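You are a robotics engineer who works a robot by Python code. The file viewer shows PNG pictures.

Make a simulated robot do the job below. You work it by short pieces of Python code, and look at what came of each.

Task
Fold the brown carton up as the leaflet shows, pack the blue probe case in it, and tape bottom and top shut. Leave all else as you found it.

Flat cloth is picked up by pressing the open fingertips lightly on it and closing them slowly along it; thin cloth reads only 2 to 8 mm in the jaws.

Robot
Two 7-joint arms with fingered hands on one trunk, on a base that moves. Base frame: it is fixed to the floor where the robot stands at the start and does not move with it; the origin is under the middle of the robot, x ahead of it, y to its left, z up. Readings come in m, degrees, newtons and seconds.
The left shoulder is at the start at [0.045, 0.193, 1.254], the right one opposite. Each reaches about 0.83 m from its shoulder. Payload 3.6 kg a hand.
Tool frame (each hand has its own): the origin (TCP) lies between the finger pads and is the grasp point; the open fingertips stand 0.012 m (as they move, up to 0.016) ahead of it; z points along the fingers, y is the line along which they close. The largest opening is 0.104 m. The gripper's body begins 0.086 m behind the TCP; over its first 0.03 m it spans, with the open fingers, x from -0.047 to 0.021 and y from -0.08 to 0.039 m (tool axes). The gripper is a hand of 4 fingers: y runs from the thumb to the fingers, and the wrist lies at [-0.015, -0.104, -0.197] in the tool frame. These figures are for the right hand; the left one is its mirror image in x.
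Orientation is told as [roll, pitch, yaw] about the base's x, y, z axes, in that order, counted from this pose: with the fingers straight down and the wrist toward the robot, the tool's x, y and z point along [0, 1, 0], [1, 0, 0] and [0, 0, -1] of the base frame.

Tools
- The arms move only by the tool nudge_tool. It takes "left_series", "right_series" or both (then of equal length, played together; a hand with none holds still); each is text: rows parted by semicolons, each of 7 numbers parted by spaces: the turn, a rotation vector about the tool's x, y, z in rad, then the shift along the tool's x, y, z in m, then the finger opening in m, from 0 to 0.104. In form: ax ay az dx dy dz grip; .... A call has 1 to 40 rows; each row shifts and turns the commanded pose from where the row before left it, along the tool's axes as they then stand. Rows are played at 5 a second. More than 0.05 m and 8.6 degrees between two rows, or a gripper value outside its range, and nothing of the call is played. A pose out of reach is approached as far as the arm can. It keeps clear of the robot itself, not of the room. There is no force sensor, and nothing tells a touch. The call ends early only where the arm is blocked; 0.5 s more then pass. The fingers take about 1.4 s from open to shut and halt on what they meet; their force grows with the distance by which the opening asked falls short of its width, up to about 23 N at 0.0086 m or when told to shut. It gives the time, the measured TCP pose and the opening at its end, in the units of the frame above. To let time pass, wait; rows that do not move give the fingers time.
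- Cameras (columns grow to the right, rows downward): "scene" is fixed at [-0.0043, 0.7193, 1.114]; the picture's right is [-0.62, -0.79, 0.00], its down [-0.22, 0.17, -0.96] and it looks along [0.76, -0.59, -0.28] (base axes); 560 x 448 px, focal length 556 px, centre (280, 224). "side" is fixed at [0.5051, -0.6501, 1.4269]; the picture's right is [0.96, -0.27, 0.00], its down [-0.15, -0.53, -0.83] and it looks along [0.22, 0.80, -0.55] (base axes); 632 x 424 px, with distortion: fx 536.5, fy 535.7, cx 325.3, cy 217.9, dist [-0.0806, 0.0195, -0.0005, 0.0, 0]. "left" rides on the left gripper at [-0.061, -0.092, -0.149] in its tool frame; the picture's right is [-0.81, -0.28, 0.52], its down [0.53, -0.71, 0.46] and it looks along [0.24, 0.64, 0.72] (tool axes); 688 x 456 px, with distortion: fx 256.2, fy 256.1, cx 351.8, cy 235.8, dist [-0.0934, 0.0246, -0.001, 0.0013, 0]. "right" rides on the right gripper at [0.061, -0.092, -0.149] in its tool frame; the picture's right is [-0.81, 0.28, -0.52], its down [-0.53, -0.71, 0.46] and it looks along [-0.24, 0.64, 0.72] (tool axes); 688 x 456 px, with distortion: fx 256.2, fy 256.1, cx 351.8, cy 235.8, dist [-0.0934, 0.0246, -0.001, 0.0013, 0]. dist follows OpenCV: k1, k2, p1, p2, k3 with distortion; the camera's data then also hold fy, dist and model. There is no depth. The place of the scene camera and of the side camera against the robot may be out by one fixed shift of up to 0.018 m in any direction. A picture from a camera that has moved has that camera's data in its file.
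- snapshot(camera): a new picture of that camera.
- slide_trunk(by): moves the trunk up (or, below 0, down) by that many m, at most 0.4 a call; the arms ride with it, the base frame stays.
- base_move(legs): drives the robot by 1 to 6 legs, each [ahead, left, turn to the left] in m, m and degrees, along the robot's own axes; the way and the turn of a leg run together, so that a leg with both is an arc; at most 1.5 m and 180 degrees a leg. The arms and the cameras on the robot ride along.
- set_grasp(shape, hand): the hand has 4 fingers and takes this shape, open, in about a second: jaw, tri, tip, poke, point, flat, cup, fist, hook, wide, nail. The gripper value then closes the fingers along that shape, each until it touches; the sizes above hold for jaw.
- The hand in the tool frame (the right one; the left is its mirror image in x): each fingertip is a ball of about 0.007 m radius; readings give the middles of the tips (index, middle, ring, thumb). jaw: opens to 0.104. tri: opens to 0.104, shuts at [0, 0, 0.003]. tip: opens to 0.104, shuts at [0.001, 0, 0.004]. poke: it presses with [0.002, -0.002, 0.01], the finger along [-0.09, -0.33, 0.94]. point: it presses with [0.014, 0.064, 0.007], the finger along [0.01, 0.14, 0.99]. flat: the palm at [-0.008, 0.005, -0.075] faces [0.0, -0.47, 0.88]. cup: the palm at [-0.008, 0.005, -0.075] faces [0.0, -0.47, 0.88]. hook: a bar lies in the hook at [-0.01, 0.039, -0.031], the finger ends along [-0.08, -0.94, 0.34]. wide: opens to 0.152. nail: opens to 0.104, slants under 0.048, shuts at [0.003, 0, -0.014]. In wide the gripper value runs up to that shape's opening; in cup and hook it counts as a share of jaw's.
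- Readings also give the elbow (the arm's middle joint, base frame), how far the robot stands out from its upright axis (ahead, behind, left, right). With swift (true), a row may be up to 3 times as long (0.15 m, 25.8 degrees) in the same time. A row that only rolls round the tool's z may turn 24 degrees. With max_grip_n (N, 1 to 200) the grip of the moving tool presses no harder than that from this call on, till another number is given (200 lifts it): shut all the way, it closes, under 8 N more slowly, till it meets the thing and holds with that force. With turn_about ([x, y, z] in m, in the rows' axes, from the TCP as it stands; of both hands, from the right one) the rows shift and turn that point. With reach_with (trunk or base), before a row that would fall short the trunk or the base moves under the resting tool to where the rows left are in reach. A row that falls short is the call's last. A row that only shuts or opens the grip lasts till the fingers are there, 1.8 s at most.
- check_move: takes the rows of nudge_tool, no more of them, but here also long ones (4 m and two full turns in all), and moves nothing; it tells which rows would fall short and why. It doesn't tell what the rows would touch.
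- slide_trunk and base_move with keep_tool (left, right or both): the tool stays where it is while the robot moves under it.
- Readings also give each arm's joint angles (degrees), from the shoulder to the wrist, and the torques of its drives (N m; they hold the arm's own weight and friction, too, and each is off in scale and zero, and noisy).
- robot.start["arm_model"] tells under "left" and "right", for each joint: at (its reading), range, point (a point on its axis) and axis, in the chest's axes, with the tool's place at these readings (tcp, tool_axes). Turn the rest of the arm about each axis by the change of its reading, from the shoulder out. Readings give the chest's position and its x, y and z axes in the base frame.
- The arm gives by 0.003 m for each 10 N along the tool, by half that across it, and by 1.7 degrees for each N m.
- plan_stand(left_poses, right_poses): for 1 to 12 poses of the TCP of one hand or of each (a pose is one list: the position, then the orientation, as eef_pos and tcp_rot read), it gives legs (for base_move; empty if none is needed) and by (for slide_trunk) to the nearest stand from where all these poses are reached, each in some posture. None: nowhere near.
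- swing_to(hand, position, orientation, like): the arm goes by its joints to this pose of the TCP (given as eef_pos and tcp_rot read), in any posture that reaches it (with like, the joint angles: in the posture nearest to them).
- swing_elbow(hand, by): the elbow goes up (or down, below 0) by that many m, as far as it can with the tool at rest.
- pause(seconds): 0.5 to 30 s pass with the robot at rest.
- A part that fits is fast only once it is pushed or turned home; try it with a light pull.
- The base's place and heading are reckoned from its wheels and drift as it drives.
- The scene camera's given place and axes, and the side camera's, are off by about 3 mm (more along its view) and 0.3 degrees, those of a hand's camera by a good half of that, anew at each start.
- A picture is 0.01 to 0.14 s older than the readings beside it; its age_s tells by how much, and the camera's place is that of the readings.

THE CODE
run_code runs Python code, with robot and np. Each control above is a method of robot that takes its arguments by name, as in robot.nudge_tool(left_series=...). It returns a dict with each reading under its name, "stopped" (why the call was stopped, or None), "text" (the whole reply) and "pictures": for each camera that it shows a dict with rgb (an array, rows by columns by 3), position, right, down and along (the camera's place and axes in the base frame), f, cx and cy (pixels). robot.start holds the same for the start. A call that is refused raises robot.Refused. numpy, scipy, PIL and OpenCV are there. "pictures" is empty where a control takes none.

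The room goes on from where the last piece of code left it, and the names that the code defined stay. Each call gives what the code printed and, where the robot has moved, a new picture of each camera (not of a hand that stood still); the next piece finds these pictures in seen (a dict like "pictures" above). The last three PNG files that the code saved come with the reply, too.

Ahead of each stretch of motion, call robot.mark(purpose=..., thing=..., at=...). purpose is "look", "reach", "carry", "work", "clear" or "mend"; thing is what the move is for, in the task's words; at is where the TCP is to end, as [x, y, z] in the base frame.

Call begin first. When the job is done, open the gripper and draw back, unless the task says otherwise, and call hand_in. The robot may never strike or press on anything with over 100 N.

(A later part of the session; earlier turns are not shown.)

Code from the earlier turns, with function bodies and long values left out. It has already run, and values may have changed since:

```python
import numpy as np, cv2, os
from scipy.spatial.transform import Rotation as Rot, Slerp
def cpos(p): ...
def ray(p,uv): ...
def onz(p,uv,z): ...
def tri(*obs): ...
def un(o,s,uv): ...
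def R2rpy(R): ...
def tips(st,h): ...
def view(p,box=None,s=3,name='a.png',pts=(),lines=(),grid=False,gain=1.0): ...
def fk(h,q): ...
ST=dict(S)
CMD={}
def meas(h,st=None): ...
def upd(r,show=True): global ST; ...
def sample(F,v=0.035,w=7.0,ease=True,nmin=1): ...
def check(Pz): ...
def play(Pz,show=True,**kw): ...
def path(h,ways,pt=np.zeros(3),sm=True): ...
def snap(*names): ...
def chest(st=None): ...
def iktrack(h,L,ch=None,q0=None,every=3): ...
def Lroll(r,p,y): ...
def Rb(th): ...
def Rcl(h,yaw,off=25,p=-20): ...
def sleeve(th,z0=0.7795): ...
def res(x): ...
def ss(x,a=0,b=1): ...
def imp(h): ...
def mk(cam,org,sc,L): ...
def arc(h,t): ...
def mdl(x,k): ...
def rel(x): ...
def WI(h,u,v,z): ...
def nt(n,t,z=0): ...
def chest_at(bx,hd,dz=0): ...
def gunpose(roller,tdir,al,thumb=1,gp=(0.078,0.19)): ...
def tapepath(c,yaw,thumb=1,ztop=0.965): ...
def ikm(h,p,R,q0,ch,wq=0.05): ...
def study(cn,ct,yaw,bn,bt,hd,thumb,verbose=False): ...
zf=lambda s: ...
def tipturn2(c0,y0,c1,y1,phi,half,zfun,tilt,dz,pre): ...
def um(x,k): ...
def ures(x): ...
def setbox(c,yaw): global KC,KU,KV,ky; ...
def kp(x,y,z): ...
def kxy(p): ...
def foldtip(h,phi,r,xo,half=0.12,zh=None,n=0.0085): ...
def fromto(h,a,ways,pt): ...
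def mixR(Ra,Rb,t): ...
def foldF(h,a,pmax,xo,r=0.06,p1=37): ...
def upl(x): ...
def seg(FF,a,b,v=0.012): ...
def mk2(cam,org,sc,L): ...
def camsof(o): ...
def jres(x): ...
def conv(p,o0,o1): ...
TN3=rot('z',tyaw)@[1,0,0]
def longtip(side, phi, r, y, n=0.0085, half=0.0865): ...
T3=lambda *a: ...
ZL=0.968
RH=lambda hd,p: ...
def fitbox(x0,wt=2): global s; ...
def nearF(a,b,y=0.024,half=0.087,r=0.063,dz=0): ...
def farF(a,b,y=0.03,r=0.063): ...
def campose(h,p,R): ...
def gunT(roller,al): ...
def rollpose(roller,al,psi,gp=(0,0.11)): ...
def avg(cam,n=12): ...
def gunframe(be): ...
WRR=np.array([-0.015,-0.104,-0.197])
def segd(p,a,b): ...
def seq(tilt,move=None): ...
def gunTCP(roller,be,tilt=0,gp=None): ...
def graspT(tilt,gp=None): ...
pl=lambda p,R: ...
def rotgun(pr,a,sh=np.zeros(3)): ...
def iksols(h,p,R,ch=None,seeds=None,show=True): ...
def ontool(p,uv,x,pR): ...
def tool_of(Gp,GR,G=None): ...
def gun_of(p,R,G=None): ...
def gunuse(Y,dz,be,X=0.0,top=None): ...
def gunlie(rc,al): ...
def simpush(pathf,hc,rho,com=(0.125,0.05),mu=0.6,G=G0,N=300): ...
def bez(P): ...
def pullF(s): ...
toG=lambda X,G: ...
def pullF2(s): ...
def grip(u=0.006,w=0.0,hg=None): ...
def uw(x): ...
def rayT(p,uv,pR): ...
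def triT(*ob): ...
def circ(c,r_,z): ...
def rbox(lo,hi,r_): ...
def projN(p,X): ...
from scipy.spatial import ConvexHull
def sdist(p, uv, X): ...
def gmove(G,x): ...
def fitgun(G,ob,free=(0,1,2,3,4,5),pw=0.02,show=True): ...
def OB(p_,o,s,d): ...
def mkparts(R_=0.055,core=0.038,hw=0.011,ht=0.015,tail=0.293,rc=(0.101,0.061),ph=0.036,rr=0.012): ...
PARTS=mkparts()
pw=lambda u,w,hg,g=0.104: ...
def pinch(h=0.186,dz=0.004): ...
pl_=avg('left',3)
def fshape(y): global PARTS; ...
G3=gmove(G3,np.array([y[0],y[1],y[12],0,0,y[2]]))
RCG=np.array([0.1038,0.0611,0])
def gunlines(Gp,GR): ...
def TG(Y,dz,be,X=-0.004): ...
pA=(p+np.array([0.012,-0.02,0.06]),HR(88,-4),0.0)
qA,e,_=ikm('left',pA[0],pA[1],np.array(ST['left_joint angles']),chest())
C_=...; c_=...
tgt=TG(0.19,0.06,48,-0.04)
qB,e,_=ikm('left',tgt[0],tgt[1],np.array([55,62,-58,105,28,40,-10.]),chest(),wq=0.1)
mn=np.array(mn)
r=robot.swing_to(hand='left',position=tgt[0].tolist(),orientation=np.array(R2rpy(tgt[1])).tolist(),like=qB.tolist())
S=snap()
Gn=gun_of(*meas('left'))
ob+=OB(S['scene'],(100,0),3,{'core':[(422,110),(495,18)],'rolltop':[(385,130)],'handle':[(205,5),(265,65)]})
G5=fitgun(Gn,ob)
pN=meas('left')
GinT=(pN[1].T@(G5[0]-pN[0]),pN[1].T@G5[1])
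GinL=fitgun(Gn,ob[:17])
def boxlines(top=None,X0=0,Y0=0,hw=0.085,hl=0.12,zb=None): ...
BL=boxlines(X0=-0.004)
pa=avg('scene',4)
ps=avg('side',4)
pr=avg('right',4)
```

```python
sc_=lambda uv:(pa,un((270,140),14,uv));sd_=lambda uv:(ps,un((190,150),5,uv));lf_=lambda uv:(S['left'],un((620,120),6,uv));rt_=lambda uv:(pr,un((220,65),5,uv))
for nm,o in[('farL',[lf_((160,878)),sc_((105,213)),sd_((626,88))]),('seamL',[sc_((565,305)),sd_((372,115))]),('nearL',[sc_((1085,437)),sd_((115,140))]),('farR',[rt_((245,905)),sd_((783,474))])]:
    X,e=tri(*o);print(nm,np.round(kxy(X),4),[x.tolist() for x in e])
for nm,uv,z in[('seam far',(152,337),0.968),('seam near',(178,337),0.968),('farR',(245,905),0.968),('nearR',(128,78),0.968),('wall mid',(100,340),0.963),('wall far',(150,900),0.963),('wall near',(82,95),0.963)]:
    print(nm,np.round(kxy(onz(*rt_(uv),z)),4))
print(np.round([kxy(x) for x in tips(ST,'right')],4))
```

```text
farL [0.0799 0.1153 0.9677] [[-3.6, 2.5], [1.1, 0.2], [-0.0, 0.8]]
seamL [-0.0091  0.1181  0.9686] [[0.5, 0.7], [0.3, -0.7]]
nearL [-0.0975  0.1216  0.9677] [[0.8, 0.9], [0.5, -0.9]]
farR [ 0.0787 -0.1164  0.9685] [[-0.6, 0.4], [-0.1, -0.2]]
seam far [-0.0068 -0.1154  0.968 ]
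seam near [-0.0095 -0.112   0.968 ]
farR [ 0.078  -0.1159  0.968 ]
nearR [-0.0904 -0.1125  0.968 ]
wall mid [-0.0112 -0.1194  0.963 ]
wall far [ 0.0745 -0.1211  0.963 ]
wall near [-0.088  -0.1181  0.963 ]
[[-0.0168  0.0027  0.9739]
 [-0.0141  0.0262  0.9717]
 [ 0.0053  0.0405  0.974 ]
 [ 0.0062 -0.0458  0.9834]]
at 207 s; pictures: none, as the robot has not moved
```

```python
setbox(kp(-0.0085,0.0007,0)[:2],ky);ZL=0.967
robot.mark(purpose='work',thing='carton (hold the bottom flaps, make room for the tape gun)',at=CMD['right'][0].round(3).tolist())
r=robot.swing_elbow(hand='right',by=0.06);upd(r)
print(np.round([kxy(x) for x in tips(ST,'right')],4),kxy(ST['right_elbow']),r['text'][:150])
def TG(Y,dz,be,X=0.0): return (*tool_of(*gunuse(Y,dz,be,X)),0.0)
ways=[TG(0.08,0.08,46,-0.012),TG(-0.07,0.075,38,-0.004),TG(-0.14,0.045,30),TG(-0.152,-0.005,25),TG(-0.147,-0.045,22)]
Pz=sample({'left':path('left',ways,pt=GinT[0])},v=0.03,w=7)
check(Pz);q=iktrack('left',Pz['left'],every=4)
el=np.array(ST['right_elbow']);wr=meas('right')[0]+meas('right')[1]@WRR
def dseg(x,a,b): t=np.clip((x-a)@(b-a)/((b-a)@(b-a)),0,1);return np.linalg.norm(x-a-t*(b-a))
print('clear to right forearm axis',min(dseg(x,el,wr) for a,b,_ in Pz['left'] for x in (lambda G:G[0]+PARTS['roll']@G[1].T)(gun_of(a,b))))
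```

```text
t 207.9
left [0.5915 0.2812 1.1379] [ 89.3 -47.8 -91.1] err mm [-0.1 -0.3 -0.8] deg [0.  0.3 0.2] gap 0.1041 q [57.3, 63.9, -55.7, 96.2, 26.0, 50.6, -1.5]
right [0.6843 0.023  0.9234] [ -0.7 -16.4 146.2] err mm [-3.7  4.6  9.1] deg [ 1.9  1.6 -0.1] gap 0.0 q [75.2, 38.1, -65.3, 74.8, -62.0, 78.3, 92.0]
[[-0.0083  0.0012  0.9739]
 [-0.0055  0.0269  0.9715]
 [ 0.0137  0.0405  0.975 ]
 [ 0.0141 -0.0464  0.9841]] [ 0.0802 -0.3625  1.1189] t: 207.9
left_eef_pos: [0.5915, 0.2812, 1.1379]
left_tcp_rot: [89.3, -47.8, -91.1]
left_finger_gap: 0.1041
left_shape: wide
left_fingertips: [[-0.0065
17 rows; check: every row is in reach
left fingertips at the last pose, as now bent (base frame): [[0.609, -0.163, 1.052], [0.611, -0.156, 1.068], [0.604, -0.153, 1.084], [0.609, -0.051, 1.02]]
left 0 [ 56.  64. -55.  99.  27.  49.  -5.] err 0.0 elbow [0.12 0.31 1.14] wrist [0.4  0.35 1.07]
left 4 [ 44.  57. -46. 120.  33.  28. -30.] err 0.0 elbow [0.12 0.28 1.09] wrist [0.41 0.23 1.09]
left 8 [ 36.  41. -45. 132.  28.   7. -46.] err 0.0 elbow [0.15 0.23 1.02] wrist [0.41 0.12 1.09]
left 12 [ 31.  26. -55. 134.  15.  -5. -59.] err 0.0 elbow [0.18 0.16 0.97] wrist [0.41 0.02 1.08]
left 16 [ 28.  25. -63. 122.   7.   5. -66.] err 0.0 elbow [0.17 0.15 0.97] wrist [ 0.41 -0.01  1.  ]
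clear to right forearm axis 0.11723433750707887
at 208 s; pictures: scene, right, left, side
```

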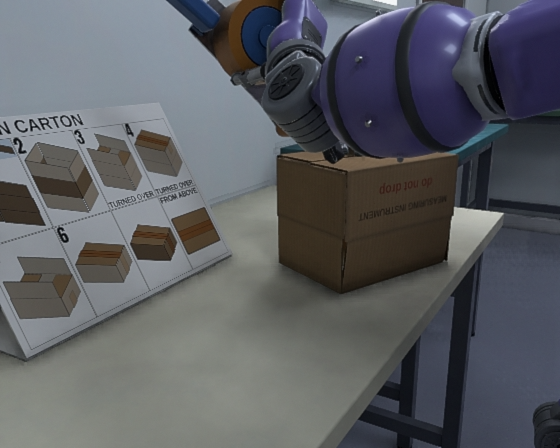

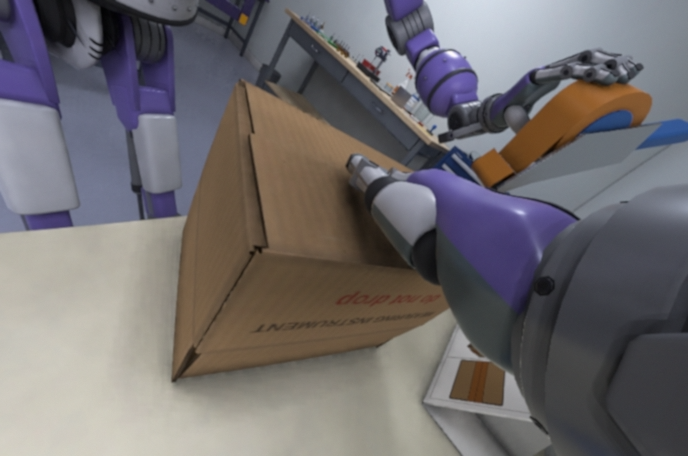

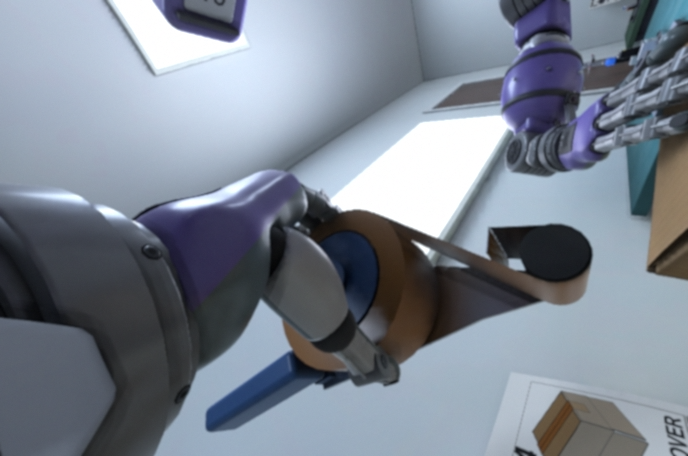

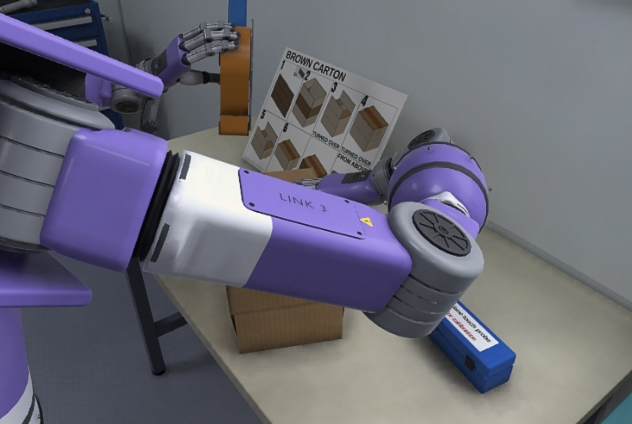

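```python
def ongun(p_,uv,z,G):
    o=toG(cpos(p_),G);v=G[1].T@ray(p_,uv);return o+v*(z-o[2])/v[2]
for uv in[(760,405),(700,424),(645,440),(580,468),(525,492),(328,577),(560,337),(615,338)]:
    print(uv,np.round(ongun(S['left'],un((160,100),2,uv),0.027,G5),4))
Gw=G3
for uv in[(1210,380),(1040,428),(870,507),(900,262),(1010,268)]:
    print(uv,np.round(ongun(pl_,un((220,220),4,uv),0.027,Gw),4))
view(pr,(440,70,688,220),5,'c.png',gain=1.3)
for uv in[(510,190),(560,170),(600,150),(640,128),(640,150),(600,185),(560,205)]:
    print(uv,np.round(ongun(pr,np.array(uv,float),0.0295,G5),4))
```

```text
(760, 405) [ 0.0132 -0.0038  0.027 ]
(700, 424) [0.0292 0.0004 0.027 ]
(645, 440) [0.0449 0.0048 0.027 ]
(580, 468) [0.0668 0.0081 0.027 ]
(525, 492) [0.0871 0.0108 0.027 ]
(328, 577) [0.1796 0.0215 0.027 ]
(560, 337) [0.048  0.0489 0.027 ]
(615, 338) [0.0332 0.0368 0.027 ]
(1210, 380) [ 0.0135 -0.0016  0.027 ]
(1040, 428) [0.0454 0.0073 0.027 ]
(870, 507) [0.0838 0.0112 0.027 ]
(900, 262) [0.049  0.0532 0.027 ]
(1010, 268) [0.0303 0.0382 0.027 ]
(510, 190) [ 0.0191 -0.0043  0.0295]
(560, 170) [0.0816 0.02   0.0295]
(600, 150) [0.1235 0.0454 0.0295]
(640, 128) [0.1571 0.0713 0.0295]
(640, 150) [0.1981 0.0362 0.0295]
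(600, 185) [ 0.19   -0.0239  0.0295]
(560, 205) [ 0.1415 -0.0578  0.0295]
at 208 s; pictures: c.png
```

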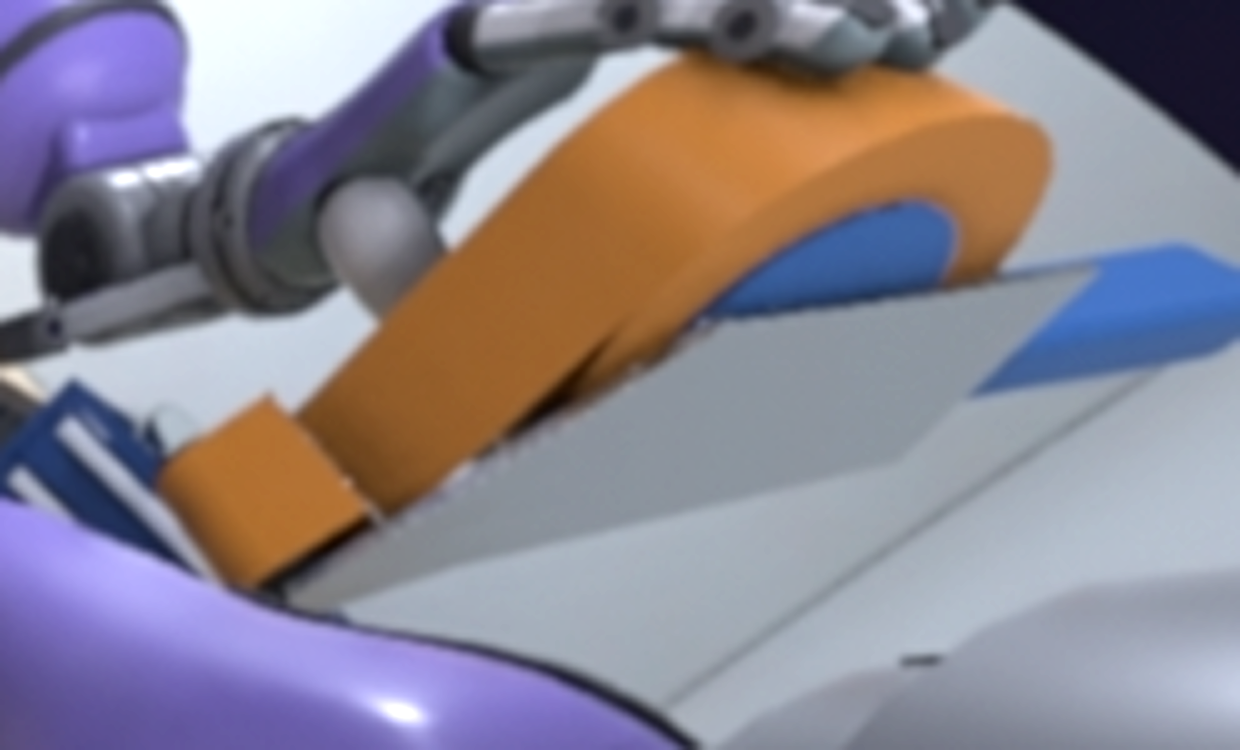

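```python
ways=[TG(0.08,0.08,44,-0.012),TG(-0.07,0.075,33,-0.004),TG(-0.14,0.045,22),TG(-0.152,-0.005,15),TG(-0.148,-0.05,11)]
Pz=sample({'left':path('left',ways,pt=GinT[0])},v=0.028,w=7)
r=check(Pz)
el=np.array(ST['right_elbow']);sh=np.array([0.40,-0.29,1.254])
hp=[np.array([x,0.078,z]) for x in(-0.015,0.035) for z in(-0.05,0.01)]
print('clear',min(dseg(x,el,wr) for a,b,_ in Pz['left'] for x in (lambda G:G[0]+PARTS['roll']@G[1].T)(gun_of(a,b))),min(min(dseg(a+b@x,el,wr),dseg(a+b@x,el,sh)) for a,b,_ in Pz['left'] for x in hp))
if 'every row is in reach' in r['text']:
    robot.mark(purpose='carry',thing='tape gun',at=Pz['left'][-1][0].round(3).tolist())
    r=play(Pz)
    S=snap();Gn=gun_of(*meas('left'));BL=boxlines(hw=0.088,hl=0.1212)
    view(S['left'],(160,60,688,456),2,'c.png',lines=gunlines(*Gn)+BL,gain=1.3)
    view(S['right'],(0,0,400,400),3,'b.png',lines=gunlines(*Gn)+BL,gain=1.3)
    print(ST['left_joint torques'],ST['left_fingertips'],np.round(kxy(Gn[0]),4))
```

```text
19 rows; check: every row is in reach
left fingertips at the last pose, as now bent (base frame): [[0.609, -0.188, 1.03], [0.61, -0.183, 1.047], [0.603, -0.183, 1.064], [0.608, -0.071, 1.021]]
clear 0.10903797169011298 0.11068382937932711
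t 212.9
left [ 0.6064 -0.1312  1.0296] [ 97.2  -7.3 -91.4] err mm [-0.6 -1.   0.3] deg [ 0.2 -0.1 -0.3] gap 0.1042 q [30.8, 24.0, -68.0, 122.2, 0.9, -3.2, -69.1]
right [0.6847 0.0216 0.9232] [ -0.8 -16.4 146.2] err mm [-3.3  3.2  8.9] deg [ 2.   1.6 -0.1] gap 0.0 q [75.2, 38.2, -65.3, 74.9, -62.1, 78.2, 92.1]
[6.18, -3.86, 3.77, 8.04, -0.13, 1.81, -0.07] [[-0.0065, 0.0569, 0.0017], [0.0104, 0.0556, 0.0056], [0.0266, 0.0572, 0.0001], [-0.0018, -0.0605, -0.0001]] [-0.0001 -0.1487  0.9175]
at 213 s; pictures: scene, left, side, c.png, b.png
```

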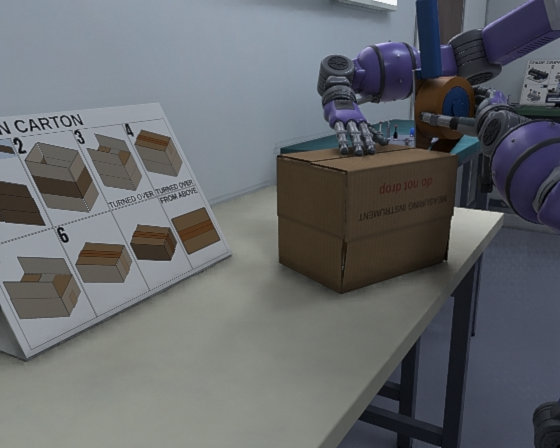

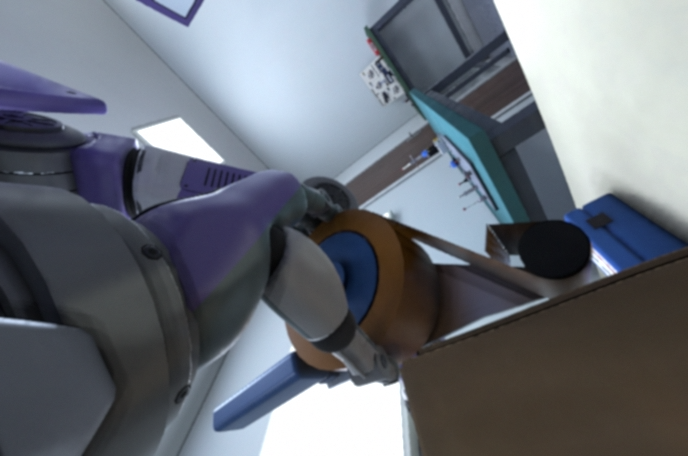

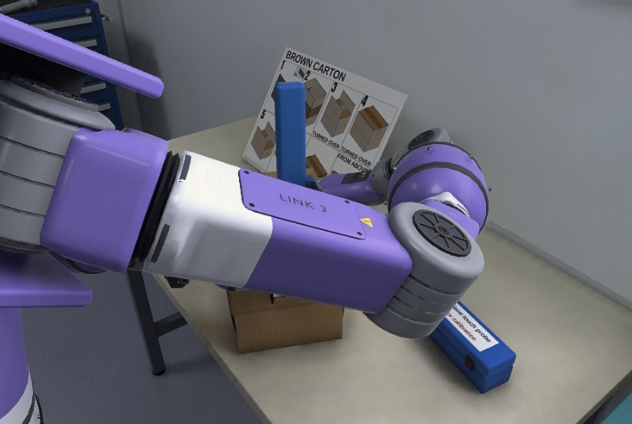

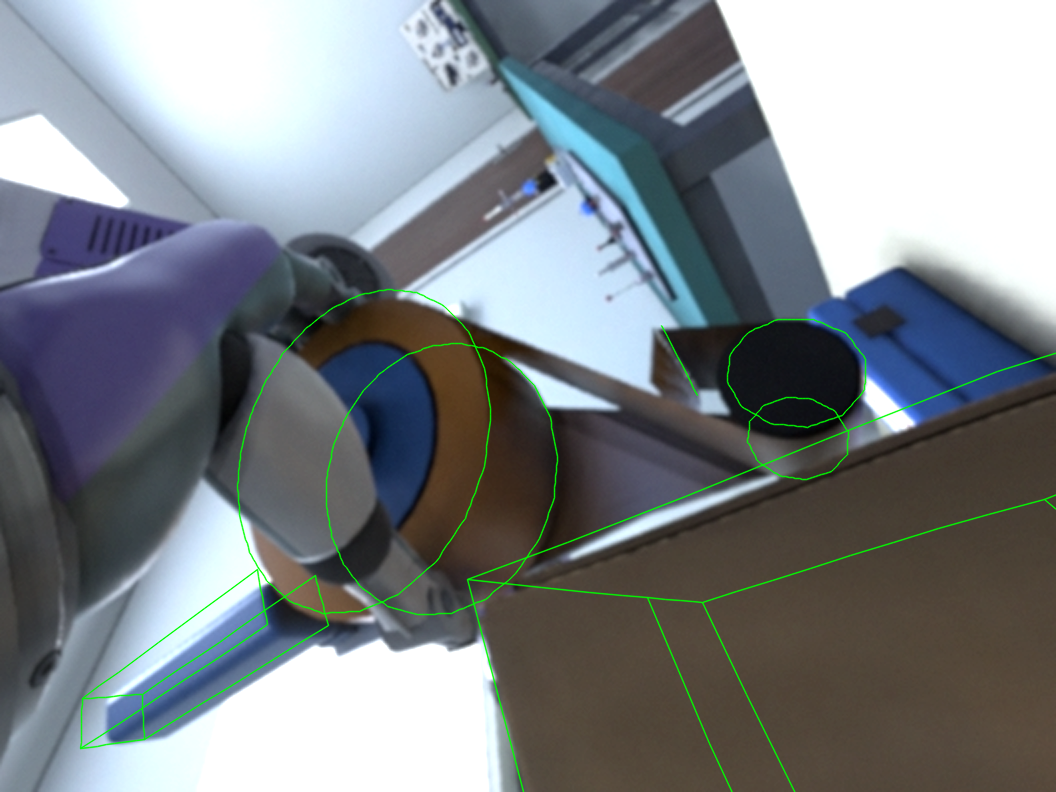

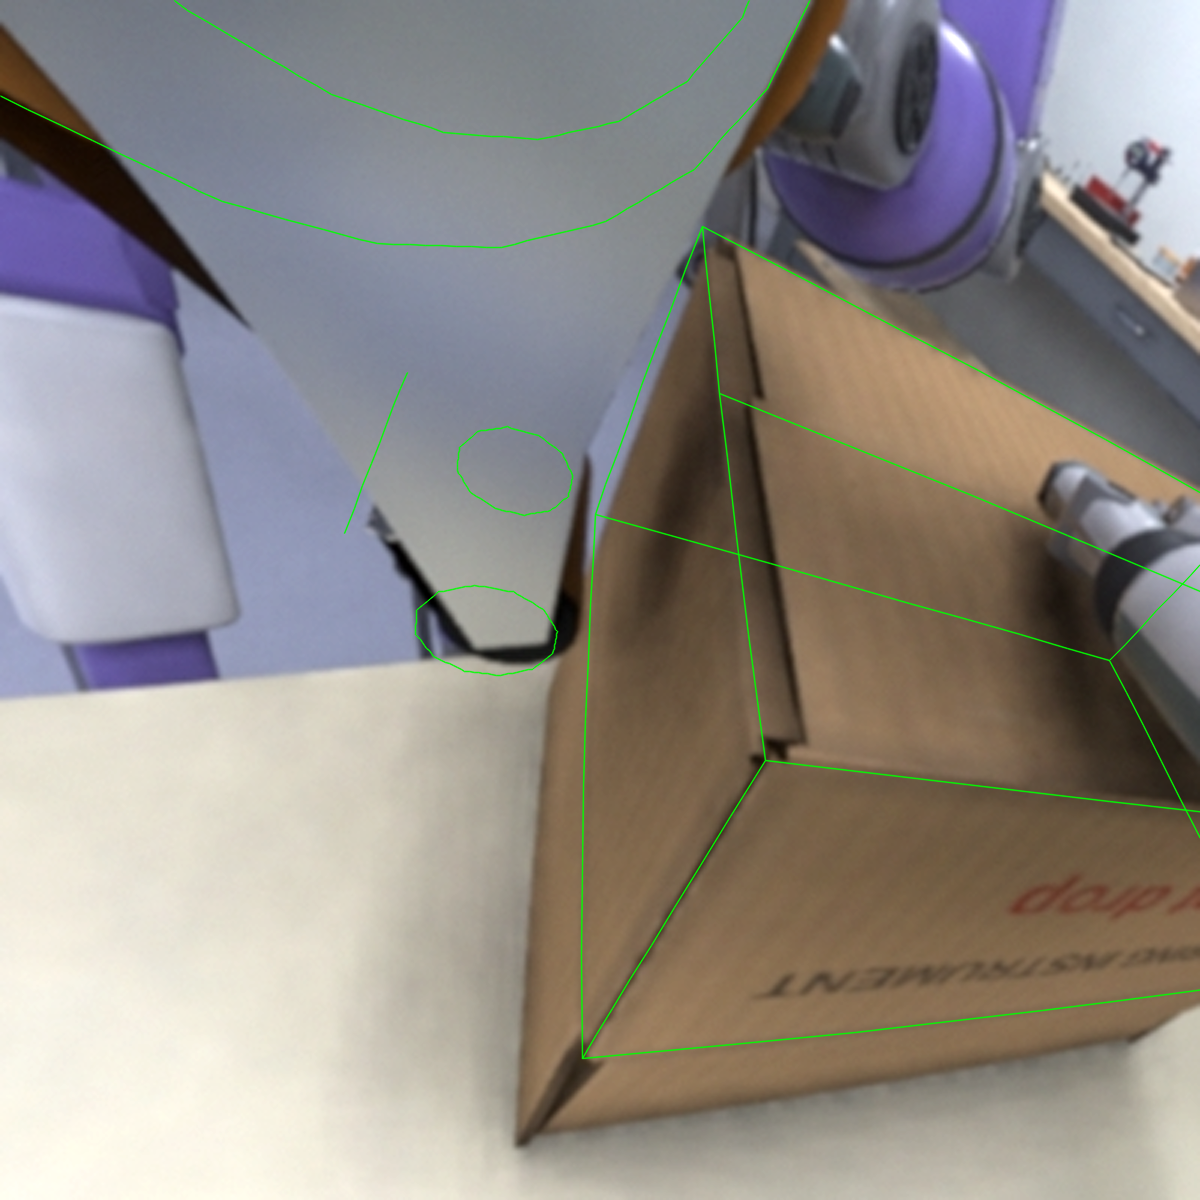

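```python
from scipy.ndimage import map_coordinates,gaussian_filter
def edgepts(p_,G,part,sel,n=40,rng=7):
    X=G[0]+PARTS[part]@G[1].T;U=projN(p_,X);H=U[ConvexHull(U).vertices];H=np.vstack([H,H[:1]])
    d=np.r_[0,np.cumsum(np.linalg.norm(np.diff(H,axis=0),axis=1))];s=np.linspace(0,d[-1],n,endpoint=False)
    P=np.stack([np.interp(s,d,H[:,i]) for i in(0,1)],1);T=np.roll(P,-1,0)-np.roll(P,1,0);T/=np.linalg.norm(T,axis=1)[:,None];Nn=np.stack([T[:,1],-T[:,0]],1)
    c=P.mean(0);Nn*=np.sign(((P-c)*Nn).sum(1))[:,None]
    im=np.log(gaussian_filter(p_['rgb'].astype(float),(0.7,0.7,0))+12)
    ch={'core':im[...,2]-im[...,0],'handle':im[...,2]-im[...,0],'rollertop':-im.mean(2),'rolltop':im[...,0]-im[...,2]}[part]
    out=[];t=np.arange(-rng,rng+0.01,0.25)
    for a,nn in zip(P,Nn):
        if not sel(a,nn): continue
        q_=a+t[:,None]*nn-0.5;v=map_coordinates(ch,[q_[:,1],q_[:,0]],order=1,mode='nearest');g_=-(v[4:]-v[:-4]);k=g_.argmax()
        if g_[k]>0.06 and 0<k<len(g_)-1: out.append((p_,a+t[k+2]*nn,part))
    return out
def trackgun(p_,G,show=True,extra=[]):
    for rng in(9,4):
        ob=edgepts(p_,G,'rollertop',lambda a,n:True,20,rng)+edgepts(p_,G,'core',lambda a,n:a[0]>340 and a[1]<300 and n[0]>-0.3,24,rng)
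        ob+=edgepts(p_,G,'handle',lambda a,n:a[0]<282,30,rng)+edgepts(p_,G,'rolltop',lambda a,n:(n[1]<-0.8 and a[0]>345) or (n[0]<-0.5 and n[1]>0.1 and a[0]<300 and 330<a[1]<345),40,rng)
        G=fitgun(G,ob+extra,show=False,pw=0.15)
    res=np.array([sdist(a,b,G[0]+PARTS[k]@G[1].T) for a,b,k in ob]);pN=meas('left');GT=(pN[1].T@(G[0]-pN[0]),pN[1].T@G[1])
    if show: print('track',len(ob),'med res %.2f'%np.median(abs(res)),'in hand',np.round(GT[0]*1000,1),'roll',np.round((GT[0]+GT[1]@RCG)*1000,1),np.round(np.degrees(Rot.from_matrix(GT[1]).as_rotvec()),1),'| roller k',np.round(kxy(G[0]),4),'axis k',np.round([G[1][:,2]@KV,G[1][2,2]],3),'beta %.1f'%np.degrees(np.arctan2(G[1][:,0]@KV,G[1][2,0])))
    return G,GT
G6,GT6=trackgun(S['left'],Gn)
view(S['left'],(200,180,620,456),3,'c.png',lines=gunlines(*G6),gain=1.5)
print('right cam',kxy(cpos(S['right'])))
view(S['right'],(0,0,300,260),4,'b.png',lines=gunlines(*G6),gain=1.3)
```

```text
track 37 med res 0.51 in hand [-103.7  -57.9  -13.6] roll [ 1.2 -2.4  6.9] [  1.9 -10.2  -2.9] | roller k [-0.0037 -0.1458  0.9185] axis k [ 0.03  -0.056] beta 10.4
right cam [ 0.1474 -0.1563  1.0394]
at 213 s; pictures: c.png, b.png
```

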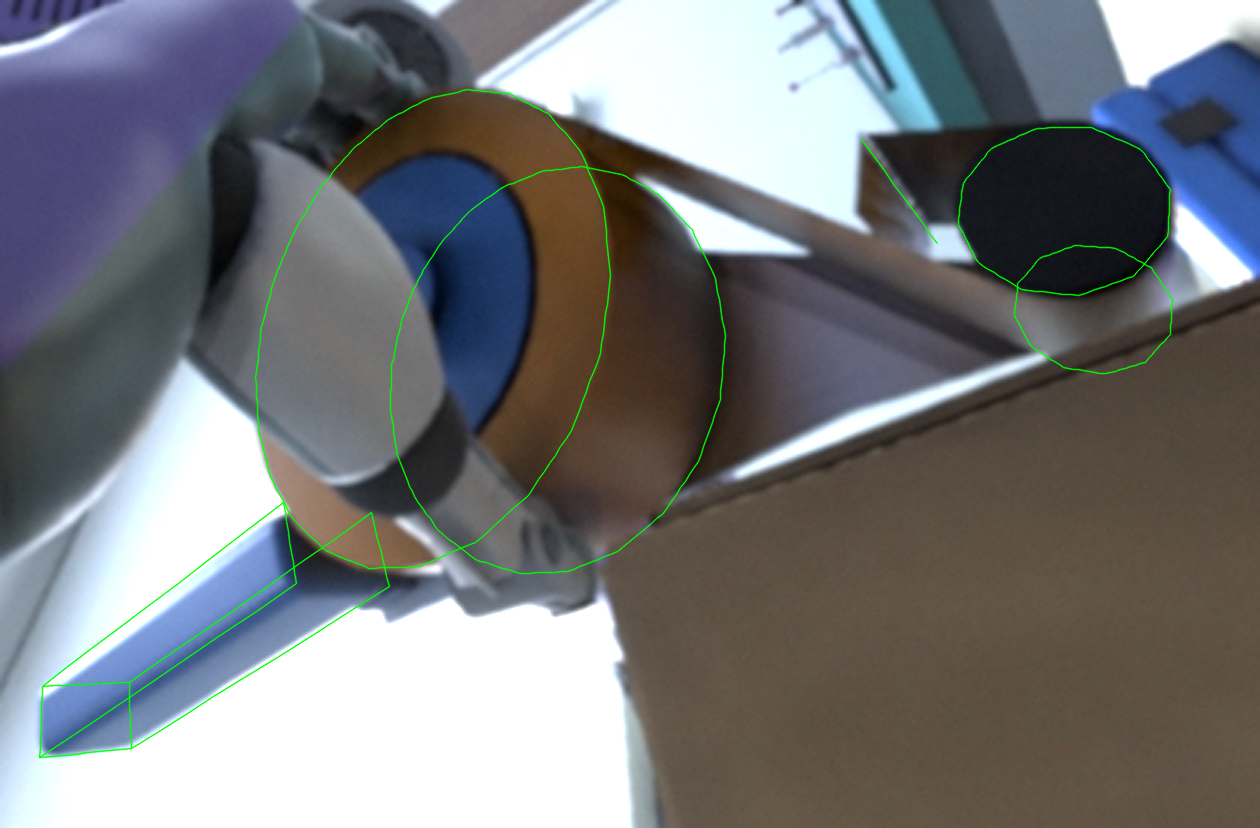

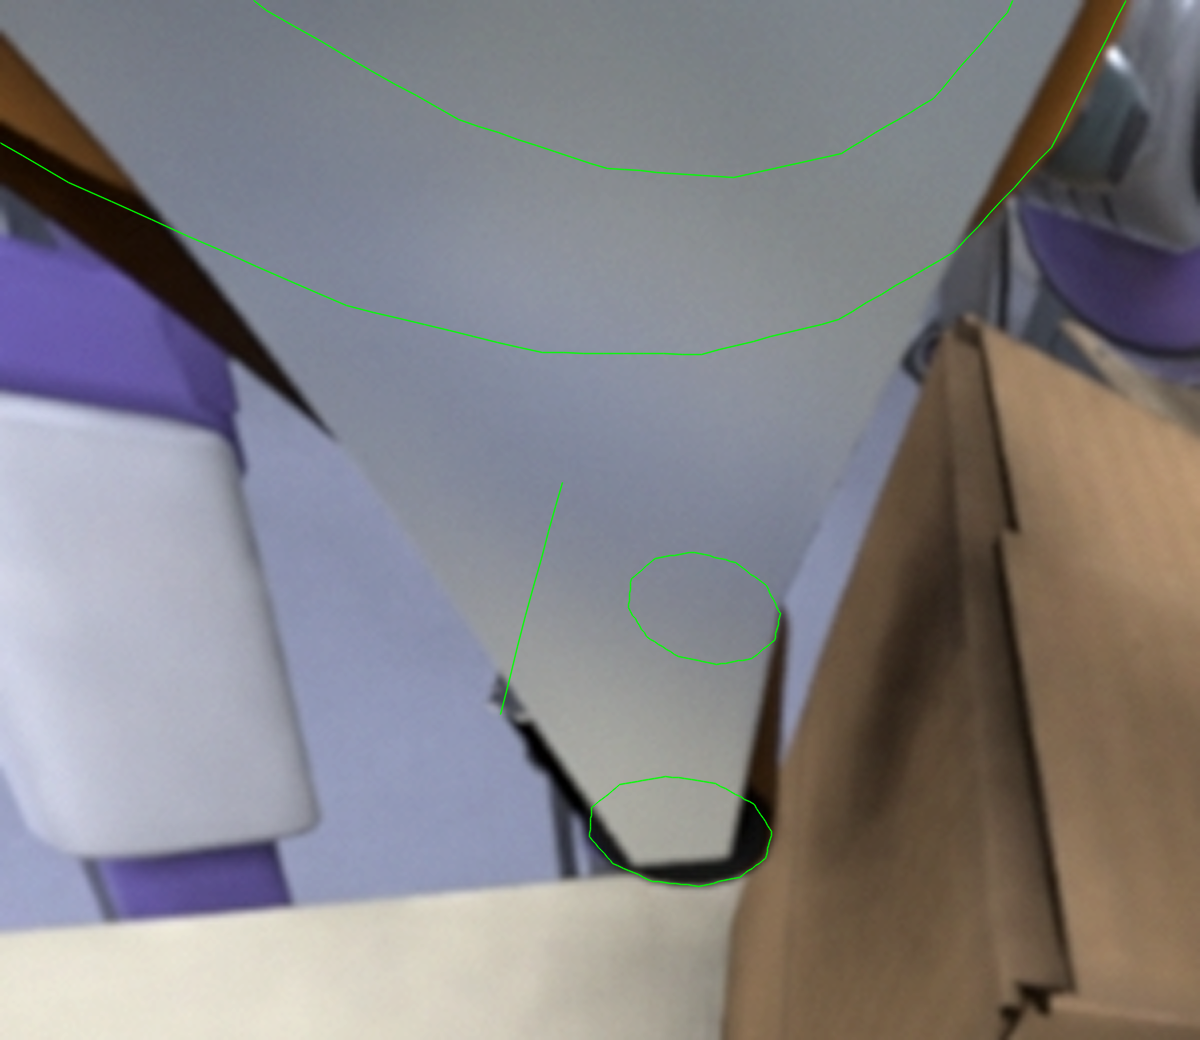

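```python
pa=avg('scene',4);ps=avg('side',4)
view(pa,(400,0,500,160),7,'a.png',lines=gunlines(*G6),pts=tips(ST,'left')[3:],gain=1.6)
view(ps,(255,70,335,310),4,'b.png',lines=gunlines(*G6),gain=1.4)
print(np.round([toG(x,G6)-RCG for x in tips(ST,'left')],4))
```

```text
0.6035919483104684
0.6031223349726405
[[-0.0116  0.0587 -0.0054]
 [ 0.0058  0.0583 -0.0045]
 [ 0.0206  0.0605 -0.0128]
 [-0.0011 -0.0584 -0.0047]]
at 213 s; pictures: a.png, b.png
```

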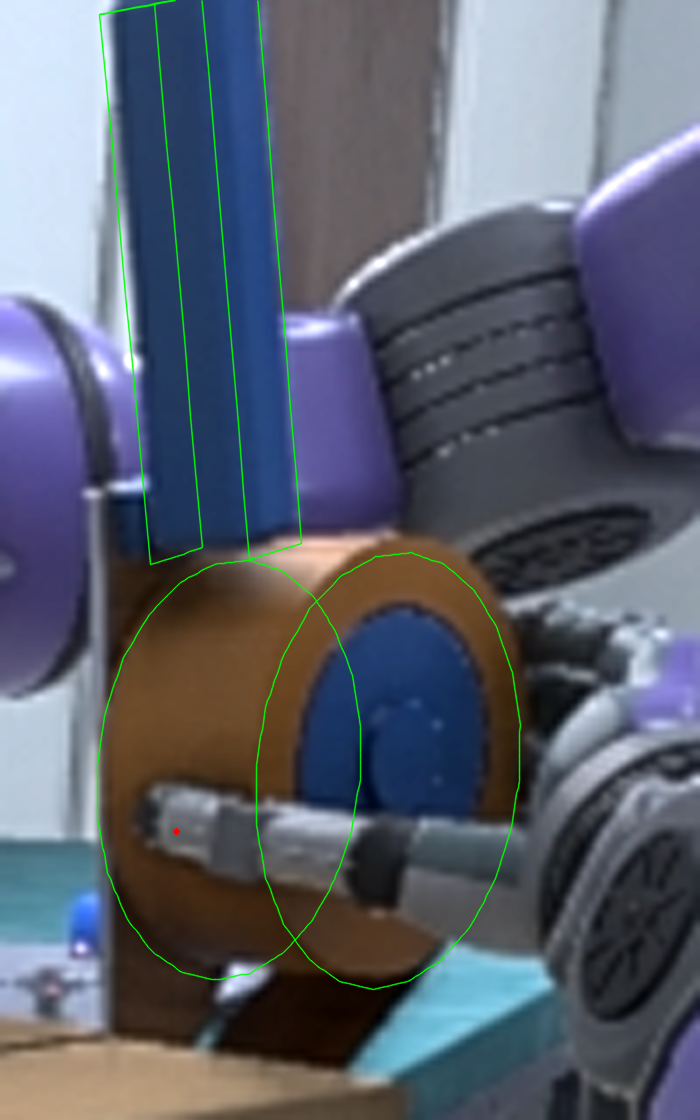

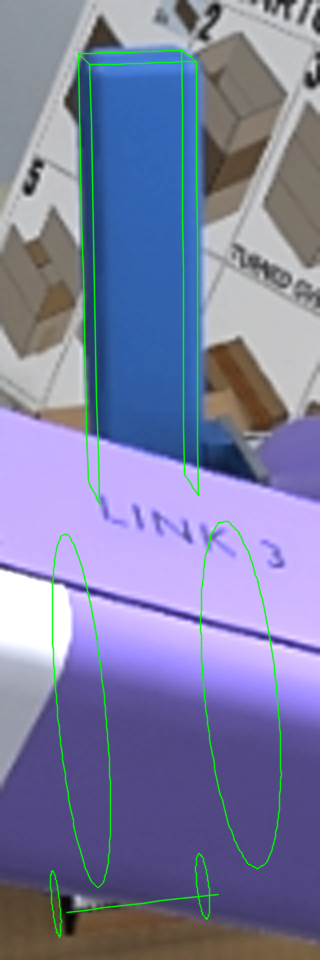

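```python
GinT=GT6
def look(name=True,rbox_=(0,0,400,330)):
    global S,Gc,GinT
    S=snap();Gc,GinT=trackgun(S['left'],gun_of(*meas('left')))
    c=gun_of(*CMD['left'][:2]);print('cmd roller k',np.round(kxy(c[0]),4),'tq',ST['left_joint torques'],'tips',ST['left_fingertips'])
    view(S['left'],(200,130,688,456),2,'c.png',lines=gunlines(*Gc),gain=1.5)
    view(S['right'],rbox_,3,'b.png',gain=1.3)
L=[TG(-0.142,-0.05,11),TG(-0.135,-0.05,11),TG(-0.129,-0.05,11),TG(-0.126,-0.05,11),TG(-0.126,-0.044,11.5),TG(-0.126,-0.034,12.5),TG(-0.126,-0.024,14),TG(-0.126,-0.018,15)]
robot.mark(purpose='work',thing='tape (stick it on the carton end wall)',at=L[-1][0].round(3).tolist())
r=play({'left':L});look()
```

```text
t 215.0
left [ 0.6045 -0.1032  1.0651] [100.5 -12.5 -93.7] err mm [ 0.9 -1.2  1.9] deg [-0.5  0.1 -0.2] gap 0.1125 q [33.5, 28.3, -65.6, 125.2, 4.2, 2.4, -64.5]
right [0.6848 0.0213 0.9234] [ -0.8 -16.4 146.1] err mm [-3.2  2.9  9.1] deg [ 2.   1.6 -0.2] gap 0.0959 q [75.2, 38.2, -65.3, 74.9, -62.1, 78.2, 92.2]
track 25 med res 0.40 in hand [-107.9  -51.5  -19.2] roll [-1.2 -0.4  3.2] [  0.4 -11.9  -5.4] | roller k [-0.004  -0.1355  0.9469] axis k [-0.039 -0.024] beta 17.8
cmd roller k [-0.005  -0.1332  0.9453] tq [7.69, -0.69, 6.12, 7.29, -0.47, 1.48, -0.48] tips [[-0.0069, 0.0579, 0.001], [0.0099, 0.0562, 0.005], [0.0266, 0.0572, 0.0001], [-0.0024, -0.0589, -0.0001]]
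at 215 s; pictures: scene, right, left, side, c.png, b.png
```

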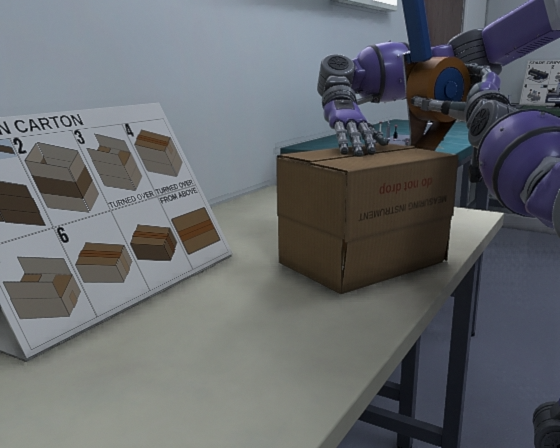

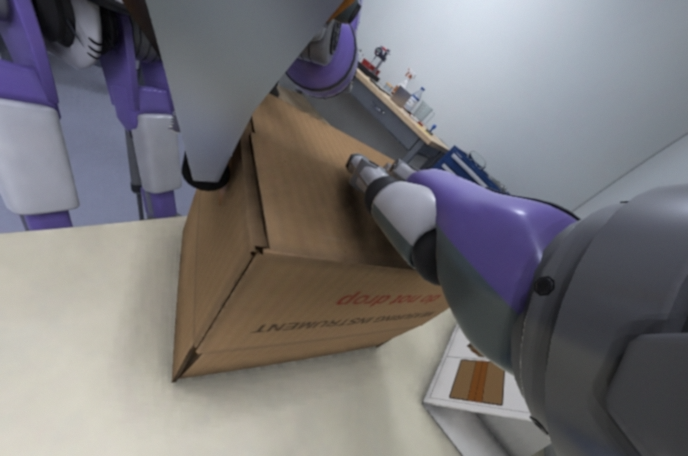

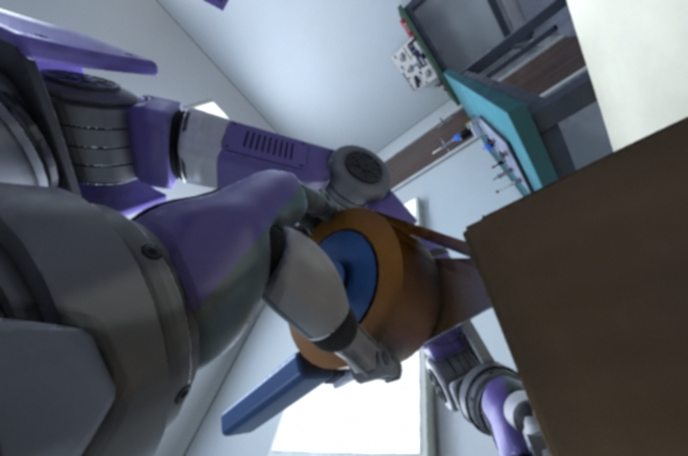

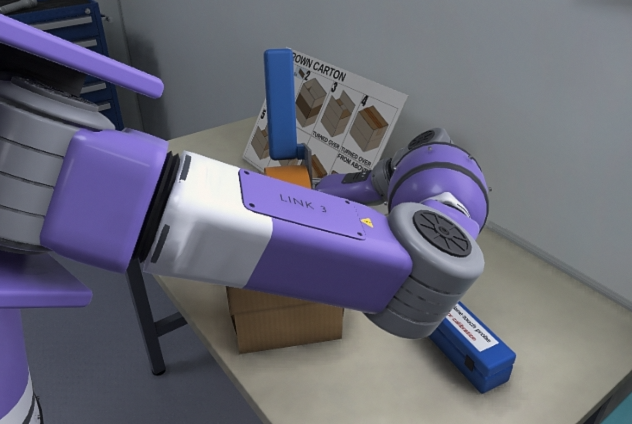

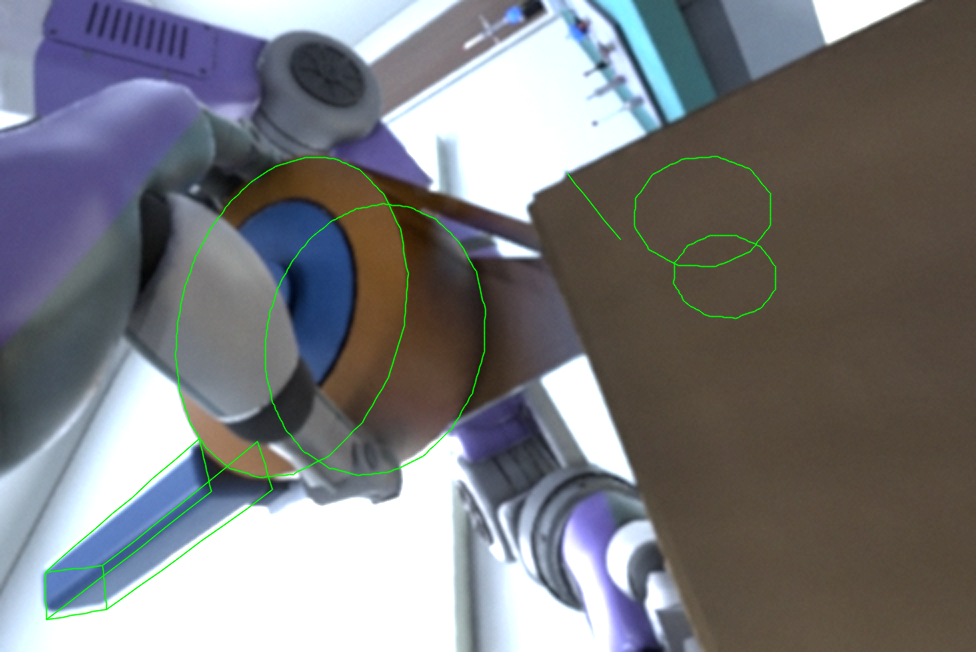

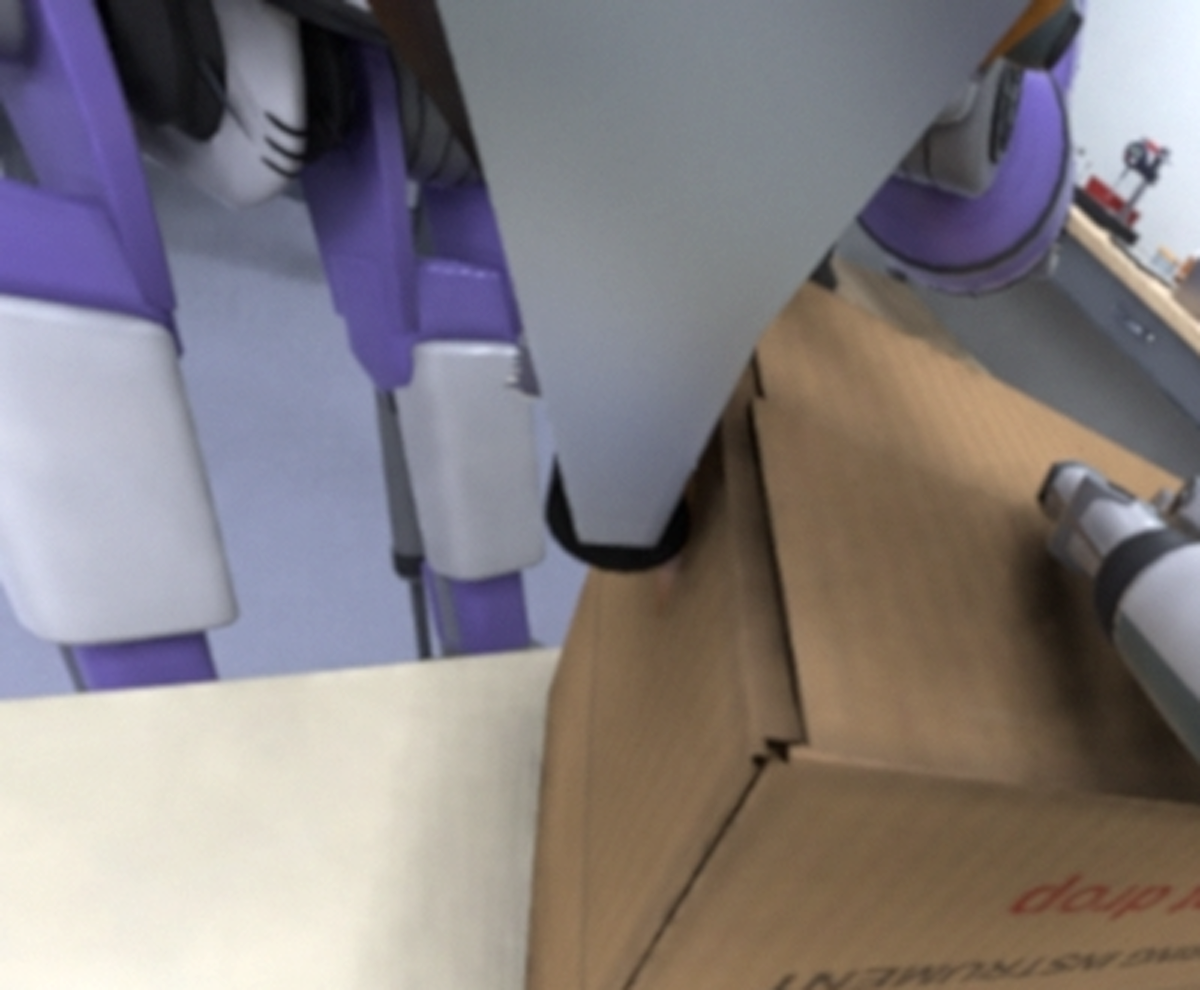

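```python
pr=avg('right',4);ps=avg('side',4)
tl=[[kp(x,-0.1212,ZL-0.05),kp(x,-0.1212,ZL-0.018)] for x in(-0.024,0.024)]+[[kp(-0.024,-0.1212,ZL-0.05),kp(0.024,-0.1212,ZL-0.05)]]
view(pr,(160,100,270,240),8,'b.png',gain=1.8)
view(pr,(160,100,270,240),8,'c.png',lines=tl+gunlines(*Gc),gain=1.8)
view(ps,(220,270,360,360),8,'a.png',lines=tl,gain=1.8)
```

```text
8.191038022220768
0.6041641949578512
at 215 s; pictures: b.png, c.png, a.png
```

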